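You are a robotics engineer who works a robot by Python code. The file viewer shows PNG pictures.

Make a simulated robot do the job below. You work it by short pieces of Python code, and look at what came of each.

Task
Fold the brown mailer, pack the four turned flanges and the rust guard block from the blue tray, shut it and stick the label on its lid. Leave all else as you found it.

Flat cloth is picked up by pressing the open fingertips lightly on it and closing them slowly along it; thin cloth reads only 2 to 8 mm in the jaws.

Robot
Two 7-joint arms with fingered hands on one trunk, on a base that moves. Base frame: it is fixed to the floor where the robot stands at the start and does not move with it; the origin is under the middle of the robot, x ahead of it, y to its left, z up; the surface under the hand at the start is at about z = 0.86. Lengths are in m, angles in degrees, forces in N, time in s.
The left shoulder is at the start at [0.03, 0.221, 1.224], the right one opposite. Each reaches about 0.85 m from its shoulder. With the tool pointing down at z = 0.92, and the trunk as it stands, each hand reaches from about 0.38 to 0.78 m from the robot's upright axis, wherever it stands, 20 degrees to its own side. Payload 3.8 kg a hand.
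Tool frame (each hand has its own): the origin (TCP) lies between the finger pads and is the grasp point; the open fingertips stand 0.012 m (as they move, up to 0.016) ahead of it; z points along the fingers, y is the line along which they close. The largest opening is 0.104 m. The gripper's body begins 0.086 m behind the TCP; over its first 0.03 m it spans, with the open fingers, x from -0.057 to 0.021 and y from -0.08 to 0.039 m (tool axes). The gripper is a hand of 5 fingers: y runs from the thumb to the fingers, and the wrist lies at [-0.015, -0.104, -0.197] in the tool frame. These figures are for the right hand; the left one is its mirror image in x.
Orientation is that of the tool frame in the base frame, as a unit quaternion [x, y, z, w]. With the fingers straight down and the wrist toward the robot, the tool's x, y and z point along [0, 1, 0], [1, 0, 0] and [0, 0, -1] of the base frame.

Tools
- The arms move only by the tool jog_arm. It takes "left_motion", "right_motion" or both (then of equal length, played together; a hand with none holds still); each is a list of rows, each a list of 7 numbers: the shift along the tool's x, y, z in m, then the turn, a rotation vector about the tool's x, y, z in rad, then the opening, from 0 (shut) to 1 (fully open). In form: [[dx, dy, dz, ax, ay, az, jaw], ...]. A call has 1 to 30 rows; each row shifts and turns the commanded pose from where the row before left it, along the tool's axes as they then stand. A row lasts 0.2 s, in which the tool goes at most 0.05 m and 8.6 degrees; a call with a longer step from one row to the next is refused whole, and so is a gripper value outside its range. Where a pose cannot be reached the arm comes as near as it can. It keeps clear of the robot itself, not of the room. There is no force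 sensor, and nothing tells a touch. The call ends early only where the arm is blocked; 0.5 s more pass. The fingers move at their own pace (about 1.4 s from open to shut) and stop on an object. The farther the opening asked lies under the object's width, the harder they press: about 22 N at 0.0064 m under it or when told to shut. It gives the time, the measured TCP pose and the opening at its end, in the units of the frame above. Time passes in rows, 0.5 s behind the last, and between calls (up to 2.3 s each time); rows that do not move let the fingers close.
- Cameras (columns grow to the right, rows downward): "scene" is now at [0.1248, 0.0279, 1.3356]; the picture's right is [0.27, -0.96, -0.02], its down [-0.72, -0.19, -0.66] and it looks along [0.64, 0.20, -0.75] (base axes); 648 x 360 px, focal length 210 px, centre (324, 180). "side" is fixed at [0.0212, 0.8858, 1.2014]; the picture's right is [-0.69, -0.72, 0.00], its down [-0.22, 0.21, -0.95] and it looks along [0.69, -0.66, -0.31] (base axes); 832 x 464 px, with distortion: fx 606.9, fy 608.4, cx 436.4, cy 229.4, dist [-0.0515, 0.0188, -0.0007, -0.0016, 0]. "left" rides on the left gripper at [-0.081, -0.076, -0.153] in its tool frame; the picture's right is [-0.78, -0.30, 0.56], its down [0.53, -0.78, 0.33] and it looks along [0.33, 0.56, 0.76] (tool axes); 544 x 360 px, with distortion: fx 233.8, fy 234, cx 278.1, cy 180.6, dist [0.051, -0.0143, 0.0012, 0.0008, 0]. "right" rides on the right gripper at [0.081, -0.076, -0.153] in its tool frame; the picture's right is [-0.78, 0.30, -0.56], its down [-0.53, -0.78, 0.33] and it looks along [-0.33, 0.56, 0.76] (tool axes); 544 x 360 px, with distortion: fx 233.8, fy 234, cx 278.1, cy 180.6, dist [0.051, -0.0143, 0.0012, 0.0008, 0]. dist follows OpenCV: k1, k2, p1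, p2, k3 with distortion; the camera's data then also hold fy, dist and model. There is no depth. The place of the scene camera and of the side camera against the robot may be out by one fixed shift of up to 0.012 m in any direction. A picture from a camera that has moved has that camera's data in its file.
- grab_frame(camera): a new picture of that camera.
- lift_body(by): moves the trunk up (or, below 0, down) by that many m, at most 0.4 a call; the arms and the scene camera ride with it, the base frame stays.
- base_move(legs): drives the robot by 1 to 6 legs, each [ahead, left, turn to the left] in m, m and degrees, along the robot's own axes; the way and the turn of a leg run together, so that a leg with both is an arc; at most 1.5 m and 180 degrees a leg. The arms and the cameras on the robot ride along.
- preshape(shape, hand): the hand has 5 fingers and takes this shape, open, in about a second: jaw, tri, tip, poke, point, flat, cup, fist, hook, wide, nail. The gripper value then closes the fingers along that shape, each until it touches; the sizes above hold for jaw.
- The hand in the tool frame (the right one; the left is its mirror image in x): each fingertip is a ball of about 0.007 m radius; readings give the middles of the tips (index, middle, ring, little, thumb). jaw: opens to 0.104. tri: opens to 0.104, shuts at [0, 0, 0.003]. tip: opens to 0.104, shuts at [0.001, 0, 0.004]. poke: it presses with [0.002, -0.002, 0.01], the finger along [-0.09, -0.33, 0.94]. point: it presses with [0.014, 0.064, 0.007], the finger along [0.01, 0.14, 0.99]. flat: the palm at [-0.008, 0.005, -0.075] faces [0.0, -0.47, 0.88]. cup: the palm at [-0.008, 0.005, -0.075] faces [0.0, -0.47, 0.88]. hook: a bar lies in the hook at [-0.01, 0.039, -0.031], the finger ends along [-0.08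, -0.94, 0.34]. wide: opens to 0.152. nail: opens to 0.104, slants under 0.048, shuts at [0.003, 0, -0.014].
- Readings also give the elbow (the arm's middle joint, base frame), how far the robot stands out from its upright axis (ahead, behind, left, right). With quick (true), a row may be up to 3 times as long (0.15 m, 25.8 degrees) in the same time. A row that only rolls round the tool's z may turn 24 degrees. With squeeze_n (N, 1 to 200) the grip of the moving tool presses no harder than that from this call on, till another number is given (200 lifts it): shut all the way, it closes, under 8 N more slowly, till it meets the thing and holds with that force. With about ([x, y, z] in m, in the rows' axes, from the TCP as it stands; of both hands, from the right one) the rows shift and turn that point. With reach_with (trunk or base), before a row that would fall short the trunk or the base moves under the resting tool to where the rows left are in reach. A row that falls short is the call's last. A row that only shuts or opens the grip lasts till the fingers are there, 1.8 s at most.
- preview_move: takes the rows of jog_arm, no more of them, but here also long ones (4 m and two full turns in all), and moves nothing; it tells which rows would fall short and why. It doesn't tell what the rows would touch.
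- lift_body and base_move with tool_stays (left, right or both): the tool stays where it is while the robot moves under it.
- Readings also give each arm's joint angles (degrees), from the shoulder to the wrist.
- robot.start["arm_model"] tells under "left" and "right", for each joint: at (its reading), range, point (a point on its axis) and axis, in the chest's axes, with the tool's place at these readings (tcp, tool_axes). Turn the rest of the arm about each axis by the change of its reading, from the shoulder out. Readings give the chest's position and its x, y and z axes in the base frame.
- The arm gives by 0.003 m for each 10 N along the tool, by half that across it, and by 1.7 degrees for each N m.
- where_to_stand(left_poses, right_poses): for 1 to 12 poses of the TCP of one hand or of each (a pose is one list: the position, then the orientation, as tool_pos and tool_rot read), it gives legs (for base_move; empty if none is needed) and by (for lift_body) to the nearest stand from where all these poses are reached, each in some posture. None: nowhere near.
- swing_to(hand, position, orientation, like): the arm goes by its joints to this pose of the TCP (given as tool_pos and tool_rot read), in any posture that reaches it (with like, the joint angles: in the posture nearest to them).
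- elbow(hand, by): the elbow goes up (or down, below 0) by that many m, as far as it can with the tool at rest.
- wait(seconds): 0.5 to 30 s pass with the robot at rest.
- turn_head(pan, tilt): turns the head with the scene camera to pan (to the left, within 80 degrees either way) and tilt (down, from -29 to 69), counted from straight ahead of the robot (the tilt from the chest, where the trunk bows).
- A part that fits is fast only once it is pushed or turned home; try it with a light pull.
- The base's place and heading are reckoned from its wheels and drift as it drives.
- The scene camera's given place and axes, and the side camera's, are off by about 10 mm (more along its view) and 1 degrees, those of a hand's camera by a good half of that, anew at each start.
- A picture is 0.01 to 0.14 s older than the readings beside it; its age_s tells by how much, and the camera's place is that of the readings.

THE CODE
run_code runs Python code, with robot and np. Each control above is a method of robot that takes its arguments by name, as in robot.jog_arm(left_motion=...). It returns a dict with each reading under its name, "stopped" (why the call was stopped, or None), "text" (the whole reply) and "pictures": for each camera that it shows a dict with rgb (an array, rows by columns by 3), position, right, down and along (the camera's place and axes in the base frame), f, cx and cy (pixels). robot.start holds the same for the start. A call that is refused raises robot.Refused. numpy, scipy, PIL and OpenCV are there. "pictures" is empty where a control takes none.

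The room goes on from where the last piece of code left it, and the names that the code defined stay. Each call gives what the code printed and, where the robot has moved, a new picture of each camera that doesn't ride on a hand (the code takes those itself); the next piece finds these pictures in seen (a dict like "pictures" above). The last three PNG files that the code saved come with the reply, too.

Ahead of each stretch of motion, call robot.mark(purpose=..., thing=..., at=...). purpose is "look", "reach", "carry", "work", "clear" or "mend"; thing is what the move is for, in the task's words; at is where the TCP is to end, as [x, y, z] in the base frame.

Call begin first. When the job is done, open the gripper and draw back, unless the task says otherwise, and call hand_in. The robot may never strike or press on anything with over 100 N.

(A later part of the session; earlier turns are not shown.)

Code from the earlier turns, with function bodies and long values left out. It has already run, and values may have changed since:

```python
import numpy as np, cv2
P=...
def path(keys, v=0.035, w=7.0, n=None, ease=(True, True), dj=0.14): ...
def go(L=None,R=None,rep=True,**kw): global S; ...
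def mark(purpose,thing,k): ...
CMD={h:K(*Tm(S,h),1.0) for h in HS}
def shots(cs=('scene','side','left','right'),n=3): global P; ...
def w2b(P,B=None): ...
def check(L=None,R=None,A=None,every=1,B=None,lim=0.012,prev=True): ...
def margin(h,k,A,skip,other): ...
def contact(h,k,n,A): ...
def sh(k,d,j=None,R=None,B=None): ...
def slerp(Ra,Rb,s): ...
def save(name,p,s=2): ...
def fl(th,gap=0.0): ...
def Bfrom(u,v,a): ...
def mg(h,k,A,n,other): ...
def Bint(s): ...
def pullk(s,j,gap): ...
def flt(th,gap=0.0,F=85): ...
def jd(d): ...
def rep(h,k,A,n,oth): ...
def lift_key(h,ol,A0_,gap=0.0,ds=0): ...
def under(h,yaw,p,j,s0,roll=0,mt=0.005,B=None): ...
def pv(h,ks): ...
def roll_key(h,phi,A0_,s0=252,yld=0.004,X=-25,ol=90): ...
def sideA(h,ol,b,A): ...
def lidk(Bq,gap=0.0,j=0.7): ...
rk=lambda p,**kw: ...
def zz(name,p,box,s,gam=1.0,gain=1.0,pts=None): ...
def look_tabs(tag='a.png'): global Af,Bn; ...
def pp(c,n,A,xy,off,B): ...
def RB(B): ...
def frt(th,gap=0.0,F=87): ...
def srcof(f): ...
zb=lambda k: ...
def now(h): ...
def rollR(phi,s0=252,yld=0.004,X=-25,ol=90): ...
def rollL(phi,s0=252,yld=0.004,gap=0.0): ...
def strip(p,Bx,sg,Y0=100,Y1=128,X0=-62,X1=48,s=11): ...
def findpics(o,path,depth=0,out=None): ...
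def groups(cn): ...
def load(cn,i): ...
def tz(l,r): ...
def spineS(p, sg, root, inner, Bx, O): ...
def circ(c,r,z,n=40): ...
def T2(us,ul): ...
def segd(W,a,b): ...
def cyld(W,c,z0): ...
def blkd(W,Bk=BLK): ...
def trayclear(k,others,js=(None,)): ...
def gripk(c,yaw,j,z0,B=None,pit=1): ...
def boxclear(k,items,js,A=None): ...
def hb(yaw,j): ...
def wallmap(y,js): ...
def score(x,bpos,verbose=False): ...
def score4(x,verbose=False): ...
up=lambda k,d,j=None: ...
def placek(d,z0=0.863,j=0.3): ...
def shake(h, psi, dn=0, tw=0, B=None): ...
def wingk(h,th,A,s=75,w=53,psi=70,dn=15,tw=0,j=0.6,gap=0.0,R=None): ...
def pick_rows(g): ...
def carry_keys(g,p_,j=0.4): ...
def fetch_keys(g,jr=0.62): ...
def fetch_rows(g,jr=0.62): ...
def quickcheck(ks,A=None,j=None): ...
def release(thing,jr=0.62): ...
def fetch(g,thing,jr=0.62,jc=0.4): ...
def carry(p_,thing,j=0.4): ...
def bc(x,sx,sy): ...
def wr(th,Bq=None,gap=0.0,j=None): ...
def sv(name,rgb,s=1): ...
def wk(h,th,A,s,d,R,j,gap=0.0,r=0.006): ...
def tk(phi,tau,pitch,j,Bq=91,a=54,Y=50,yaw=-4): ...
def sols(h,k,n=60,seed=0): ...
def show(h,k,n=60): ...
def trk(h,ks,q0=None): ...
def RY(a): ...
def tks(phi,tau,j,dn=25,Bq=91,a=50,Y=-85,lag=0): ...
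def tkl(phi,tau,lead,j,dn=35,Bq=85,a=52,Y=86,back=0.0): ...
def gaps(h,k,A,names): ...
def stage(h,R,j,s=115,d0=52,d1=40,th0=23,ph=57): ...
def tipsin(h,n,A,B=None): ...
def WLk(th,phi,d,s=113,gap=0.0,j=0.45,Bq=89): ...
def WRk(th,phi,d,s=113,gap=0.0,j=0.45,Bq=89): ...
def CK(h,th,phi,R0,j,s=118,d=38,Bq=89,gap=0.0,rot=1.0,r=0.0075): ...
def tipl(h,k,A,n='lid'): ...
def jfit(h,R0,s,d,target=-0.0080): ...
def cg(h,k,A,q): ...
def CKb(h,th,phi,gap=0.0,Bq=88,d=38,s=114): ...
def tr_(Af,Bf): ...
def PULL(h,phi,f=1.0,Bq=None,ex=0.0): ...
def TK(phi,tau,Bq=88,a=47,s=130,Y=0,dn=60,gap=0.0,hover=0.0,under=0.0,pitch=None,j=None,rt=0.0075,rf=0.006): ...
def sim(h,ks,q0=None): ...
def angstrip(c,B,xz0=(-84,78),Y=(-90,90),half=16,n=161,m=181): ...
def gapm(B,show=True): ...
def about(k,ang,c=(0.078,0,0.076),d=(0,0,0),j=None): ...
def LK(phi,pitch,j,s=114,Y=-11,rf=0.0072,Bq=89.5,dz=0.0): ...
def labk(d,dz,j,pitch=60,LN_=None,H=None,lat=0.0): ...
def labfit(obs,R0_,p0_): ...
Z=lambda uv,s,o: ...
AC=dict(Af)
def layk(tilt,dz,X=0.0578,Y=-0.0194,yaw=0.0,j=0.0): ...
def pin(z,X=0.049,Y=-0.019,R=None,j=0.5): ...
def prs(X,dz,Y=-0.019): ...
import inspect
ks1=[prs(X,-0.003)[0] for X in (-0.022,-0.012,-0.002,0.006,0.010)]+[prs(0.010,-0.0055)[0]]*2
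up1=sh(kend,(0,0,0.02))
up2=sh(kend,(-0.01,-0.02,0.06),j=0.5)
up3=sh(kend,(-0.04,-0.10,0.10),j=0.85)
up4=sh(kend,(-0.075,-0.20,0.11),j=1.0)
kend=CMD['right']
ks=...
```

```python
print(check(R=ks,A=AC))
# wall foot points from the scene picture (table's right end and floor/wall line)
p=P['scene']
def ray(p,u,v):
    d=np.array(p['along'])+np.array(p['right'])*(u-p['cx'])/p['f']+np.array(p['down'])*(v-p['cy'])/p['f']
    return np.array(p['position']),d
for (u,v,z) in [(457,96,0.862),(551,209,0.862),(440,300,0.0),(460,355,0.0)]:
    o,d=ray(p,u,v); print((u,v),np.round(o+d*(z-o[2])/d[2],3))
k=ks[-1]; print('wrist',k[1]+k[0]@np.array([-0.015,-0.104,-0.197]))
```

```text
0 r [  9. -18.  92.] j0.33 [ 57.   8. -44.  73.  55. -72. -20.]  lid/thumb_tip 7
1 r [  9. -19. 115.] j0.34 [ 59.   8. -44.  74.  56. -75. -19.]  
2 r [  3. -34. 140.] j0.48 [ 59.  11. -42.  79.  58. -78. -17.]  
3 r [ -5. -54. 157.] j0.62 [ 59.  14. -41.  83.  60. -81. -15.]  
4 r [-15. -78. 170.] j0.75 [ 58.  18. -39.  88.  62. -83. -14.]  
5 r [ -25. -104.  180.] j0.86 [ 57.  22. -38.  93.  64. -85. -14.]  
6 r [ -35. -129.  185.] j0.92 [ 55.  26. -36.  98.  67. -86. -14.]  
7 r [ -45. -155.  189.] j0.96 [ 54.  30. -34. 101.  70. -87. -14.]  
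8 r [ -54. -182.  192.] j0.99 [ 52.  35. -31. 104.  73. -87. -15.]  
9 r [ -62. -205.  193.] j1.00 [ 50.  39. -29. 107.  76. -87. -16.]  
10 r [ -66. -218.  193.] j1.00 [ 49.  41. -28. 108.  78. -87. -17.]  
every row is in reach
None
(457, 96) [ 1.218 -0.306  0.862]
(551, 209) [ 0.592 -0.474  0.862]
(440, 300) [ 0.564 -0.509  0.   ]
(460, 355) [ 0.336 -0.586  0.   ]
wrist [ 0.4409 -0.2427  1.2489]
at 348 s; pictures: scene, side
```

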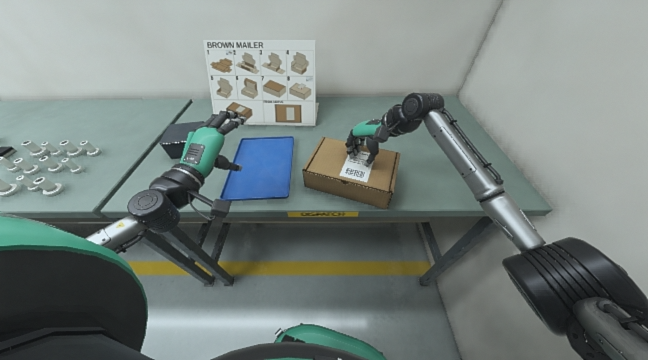

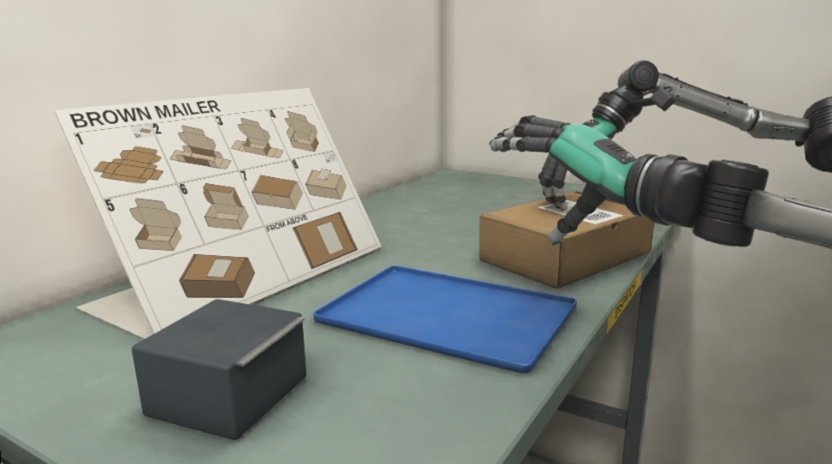

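```python
mark('clear','label',ks[-1])
go(R=ks)
shots()
zz('/tmp/a.png',P['scene'],(280,110,430,230),7)
zz('/tmp/b.png',P['right'],(0,0,544,360),2)
zz('/tmp/c.png',P['side'],(450,160,690,310),5)
```

```text
left box [-132.9  252.2  173.9] off cmd (box axes, mm) [ 1.9 -1.4  1.9] 0.2 deg w 0.0953 [-49.5, 50.7, 26.9, 138.9, -50.3, -25.2, 101.2] elbow [-0.4   0.69  0.24]
right box [ -65.7 -219.2  193.6] off cmd (box axes, mm) [ 0.3 -1.2  0.3] 0.2 deg w 0.0979 [46.4, 37.9, -23.6, 108.3, 74.7, -90.5, -17.5] elbow [-0.34 -0.21  0.21]
t 350.4 stopped None chest [-0.0096, 0.0009, 1.2259] [0.0024, -0.0018, -0.0]
at 352 s; pictures: scene, side, a.png, b.png, c.png
```

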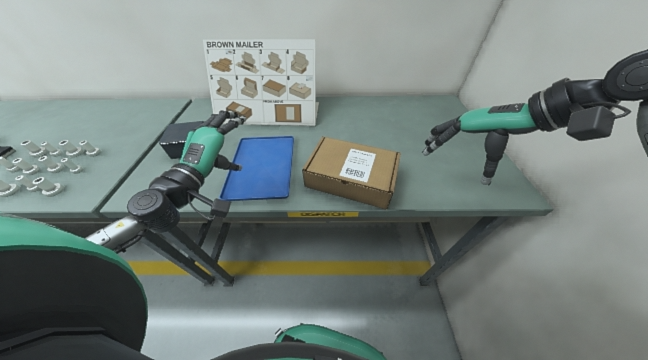

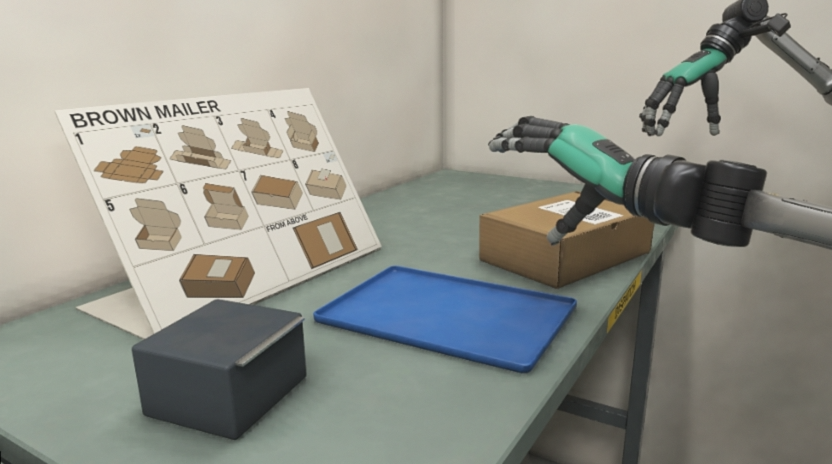

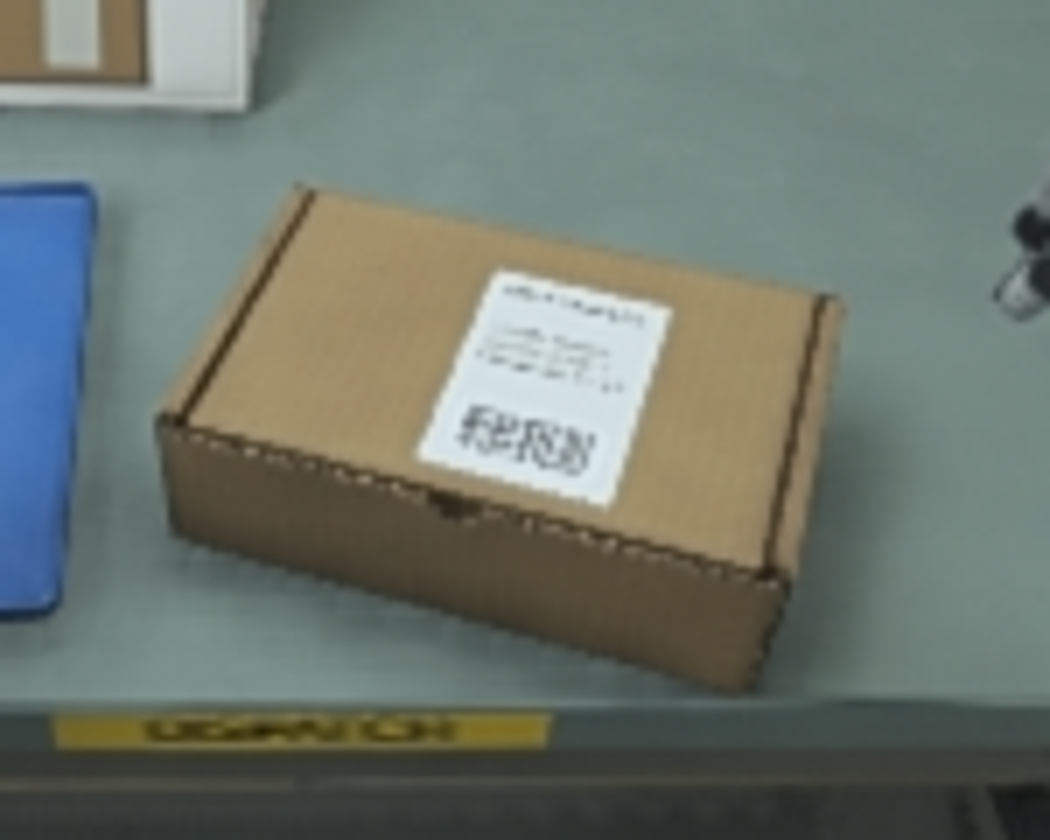

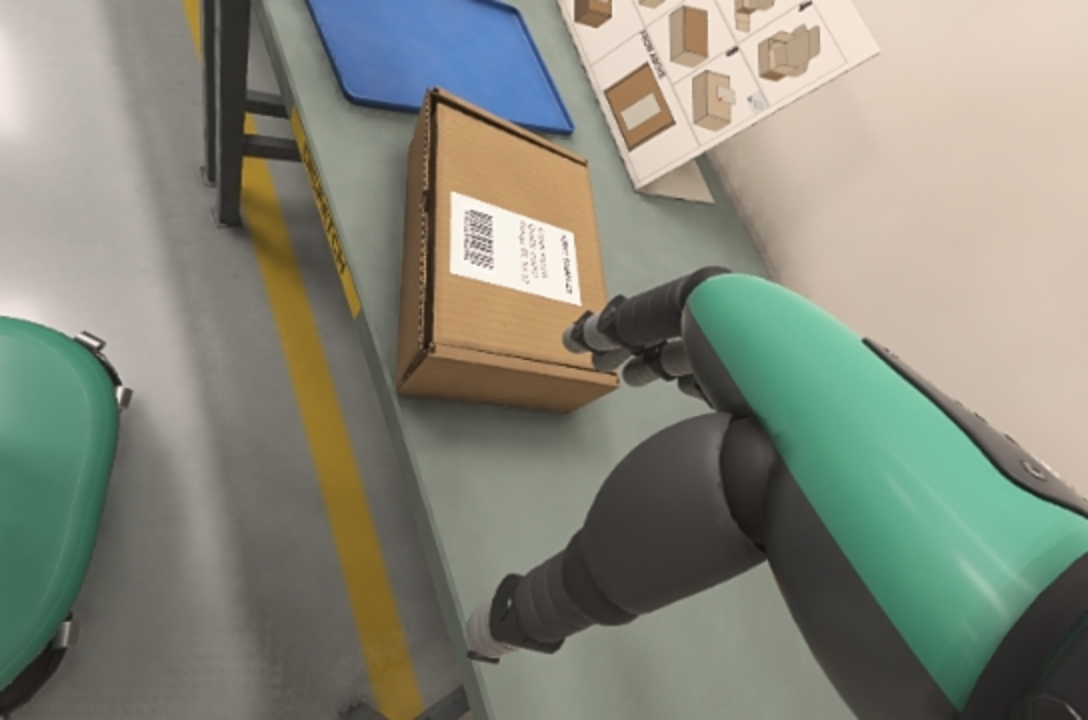

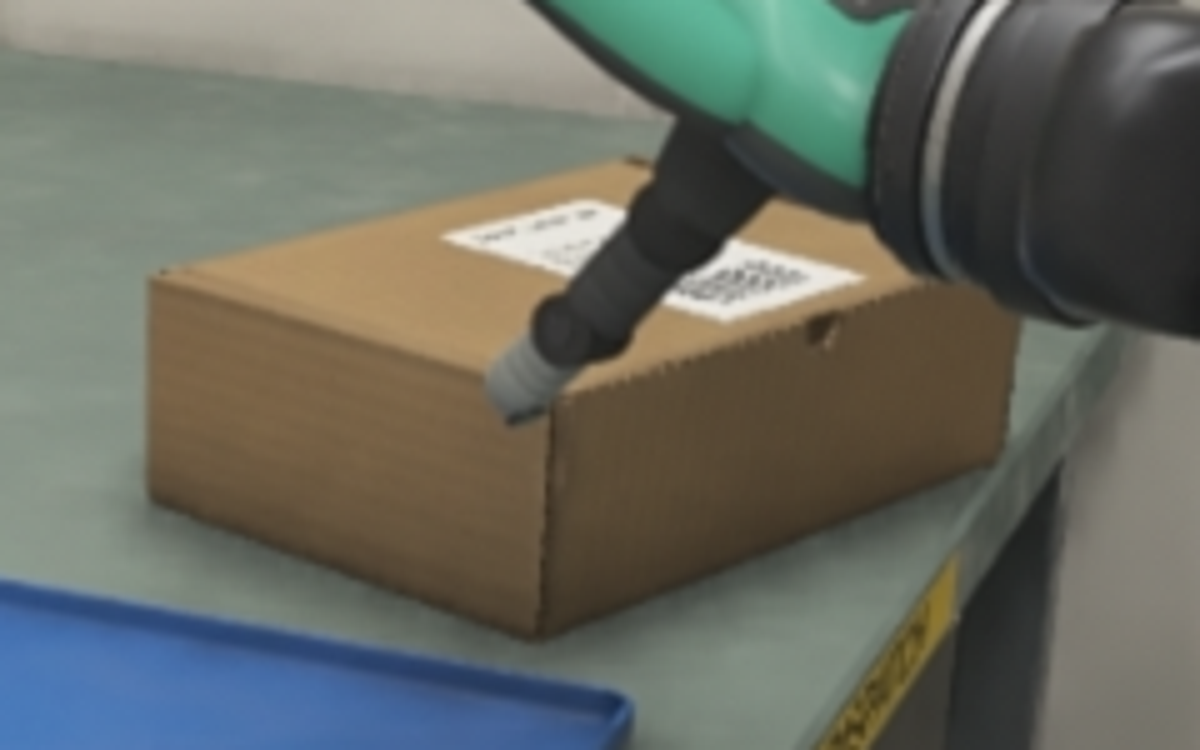

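```python
from PIL import Image
s0=robot.start['pictures']
a=np.vstack([s0['scene']['rgb'][20:240],P['scene']['rgb'][20:240]])
Image.fromarray(a).resize((a.shape[1]*2,a.shape[0]*2),Image.BICUBIC).save('/tmp/a.png')
b=np.vstack([s0['side']['rgb'],P['side']['rgb']])
Image.fromarray(b).save('/tmp/b.png')
zz('/tmp/c.png',P['left'],(0,0,544,360),2)
```

```text
at 352 s; pictures: a.png, b.png, c.png
```

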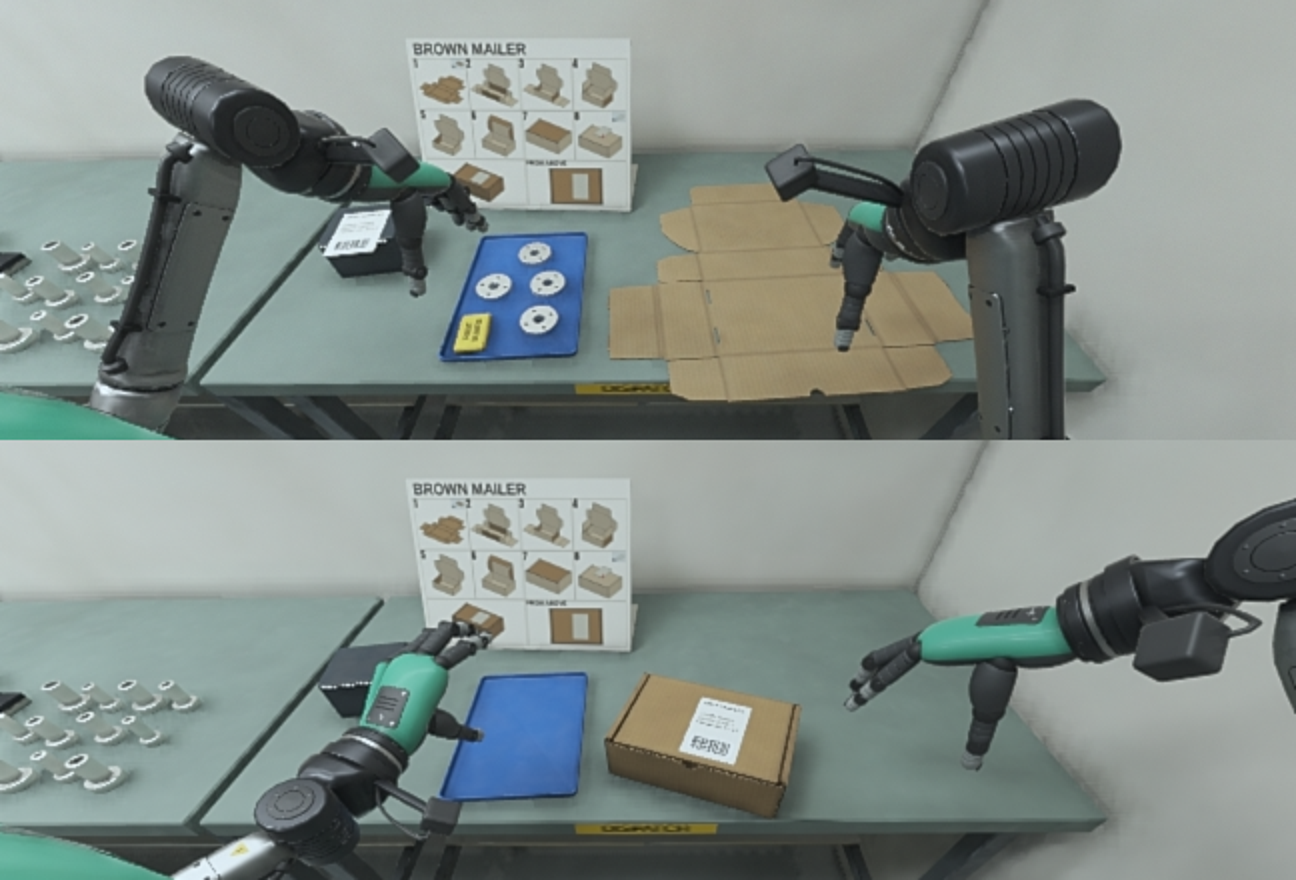

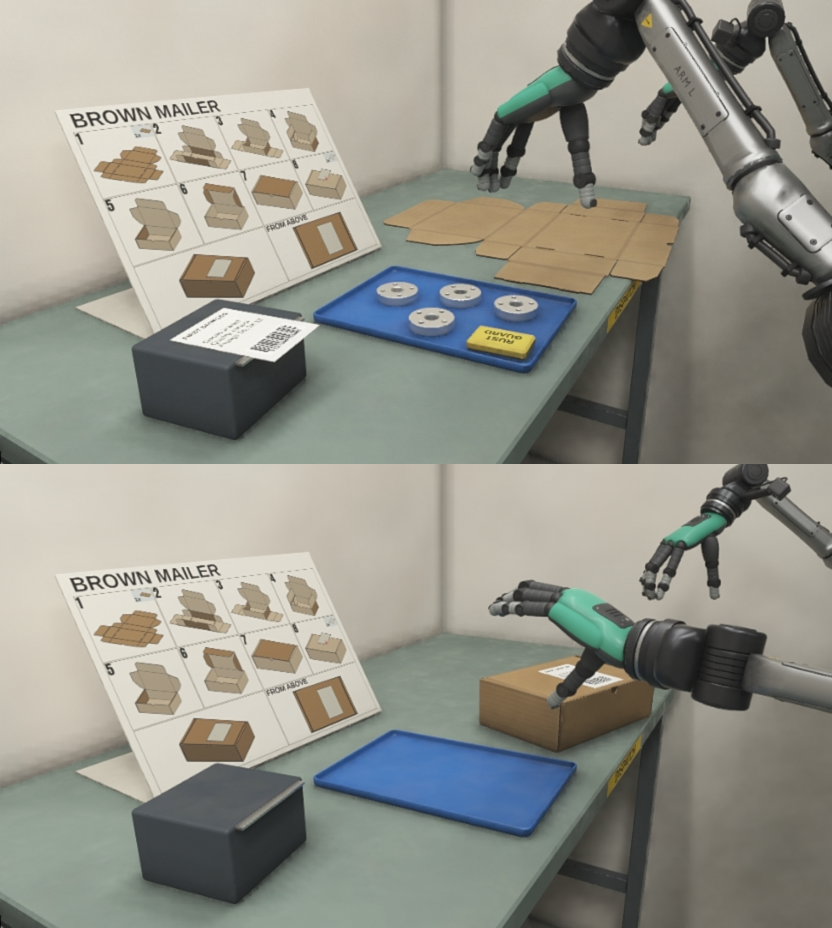

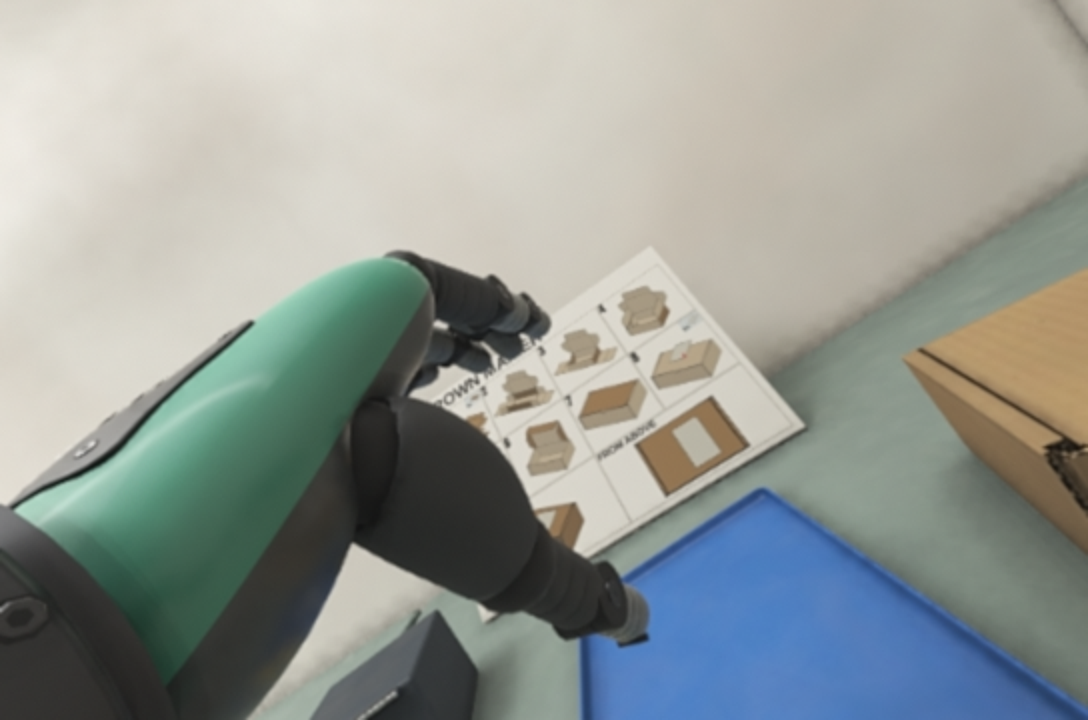

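Request:
hand_in()

```text
Handed in.
```

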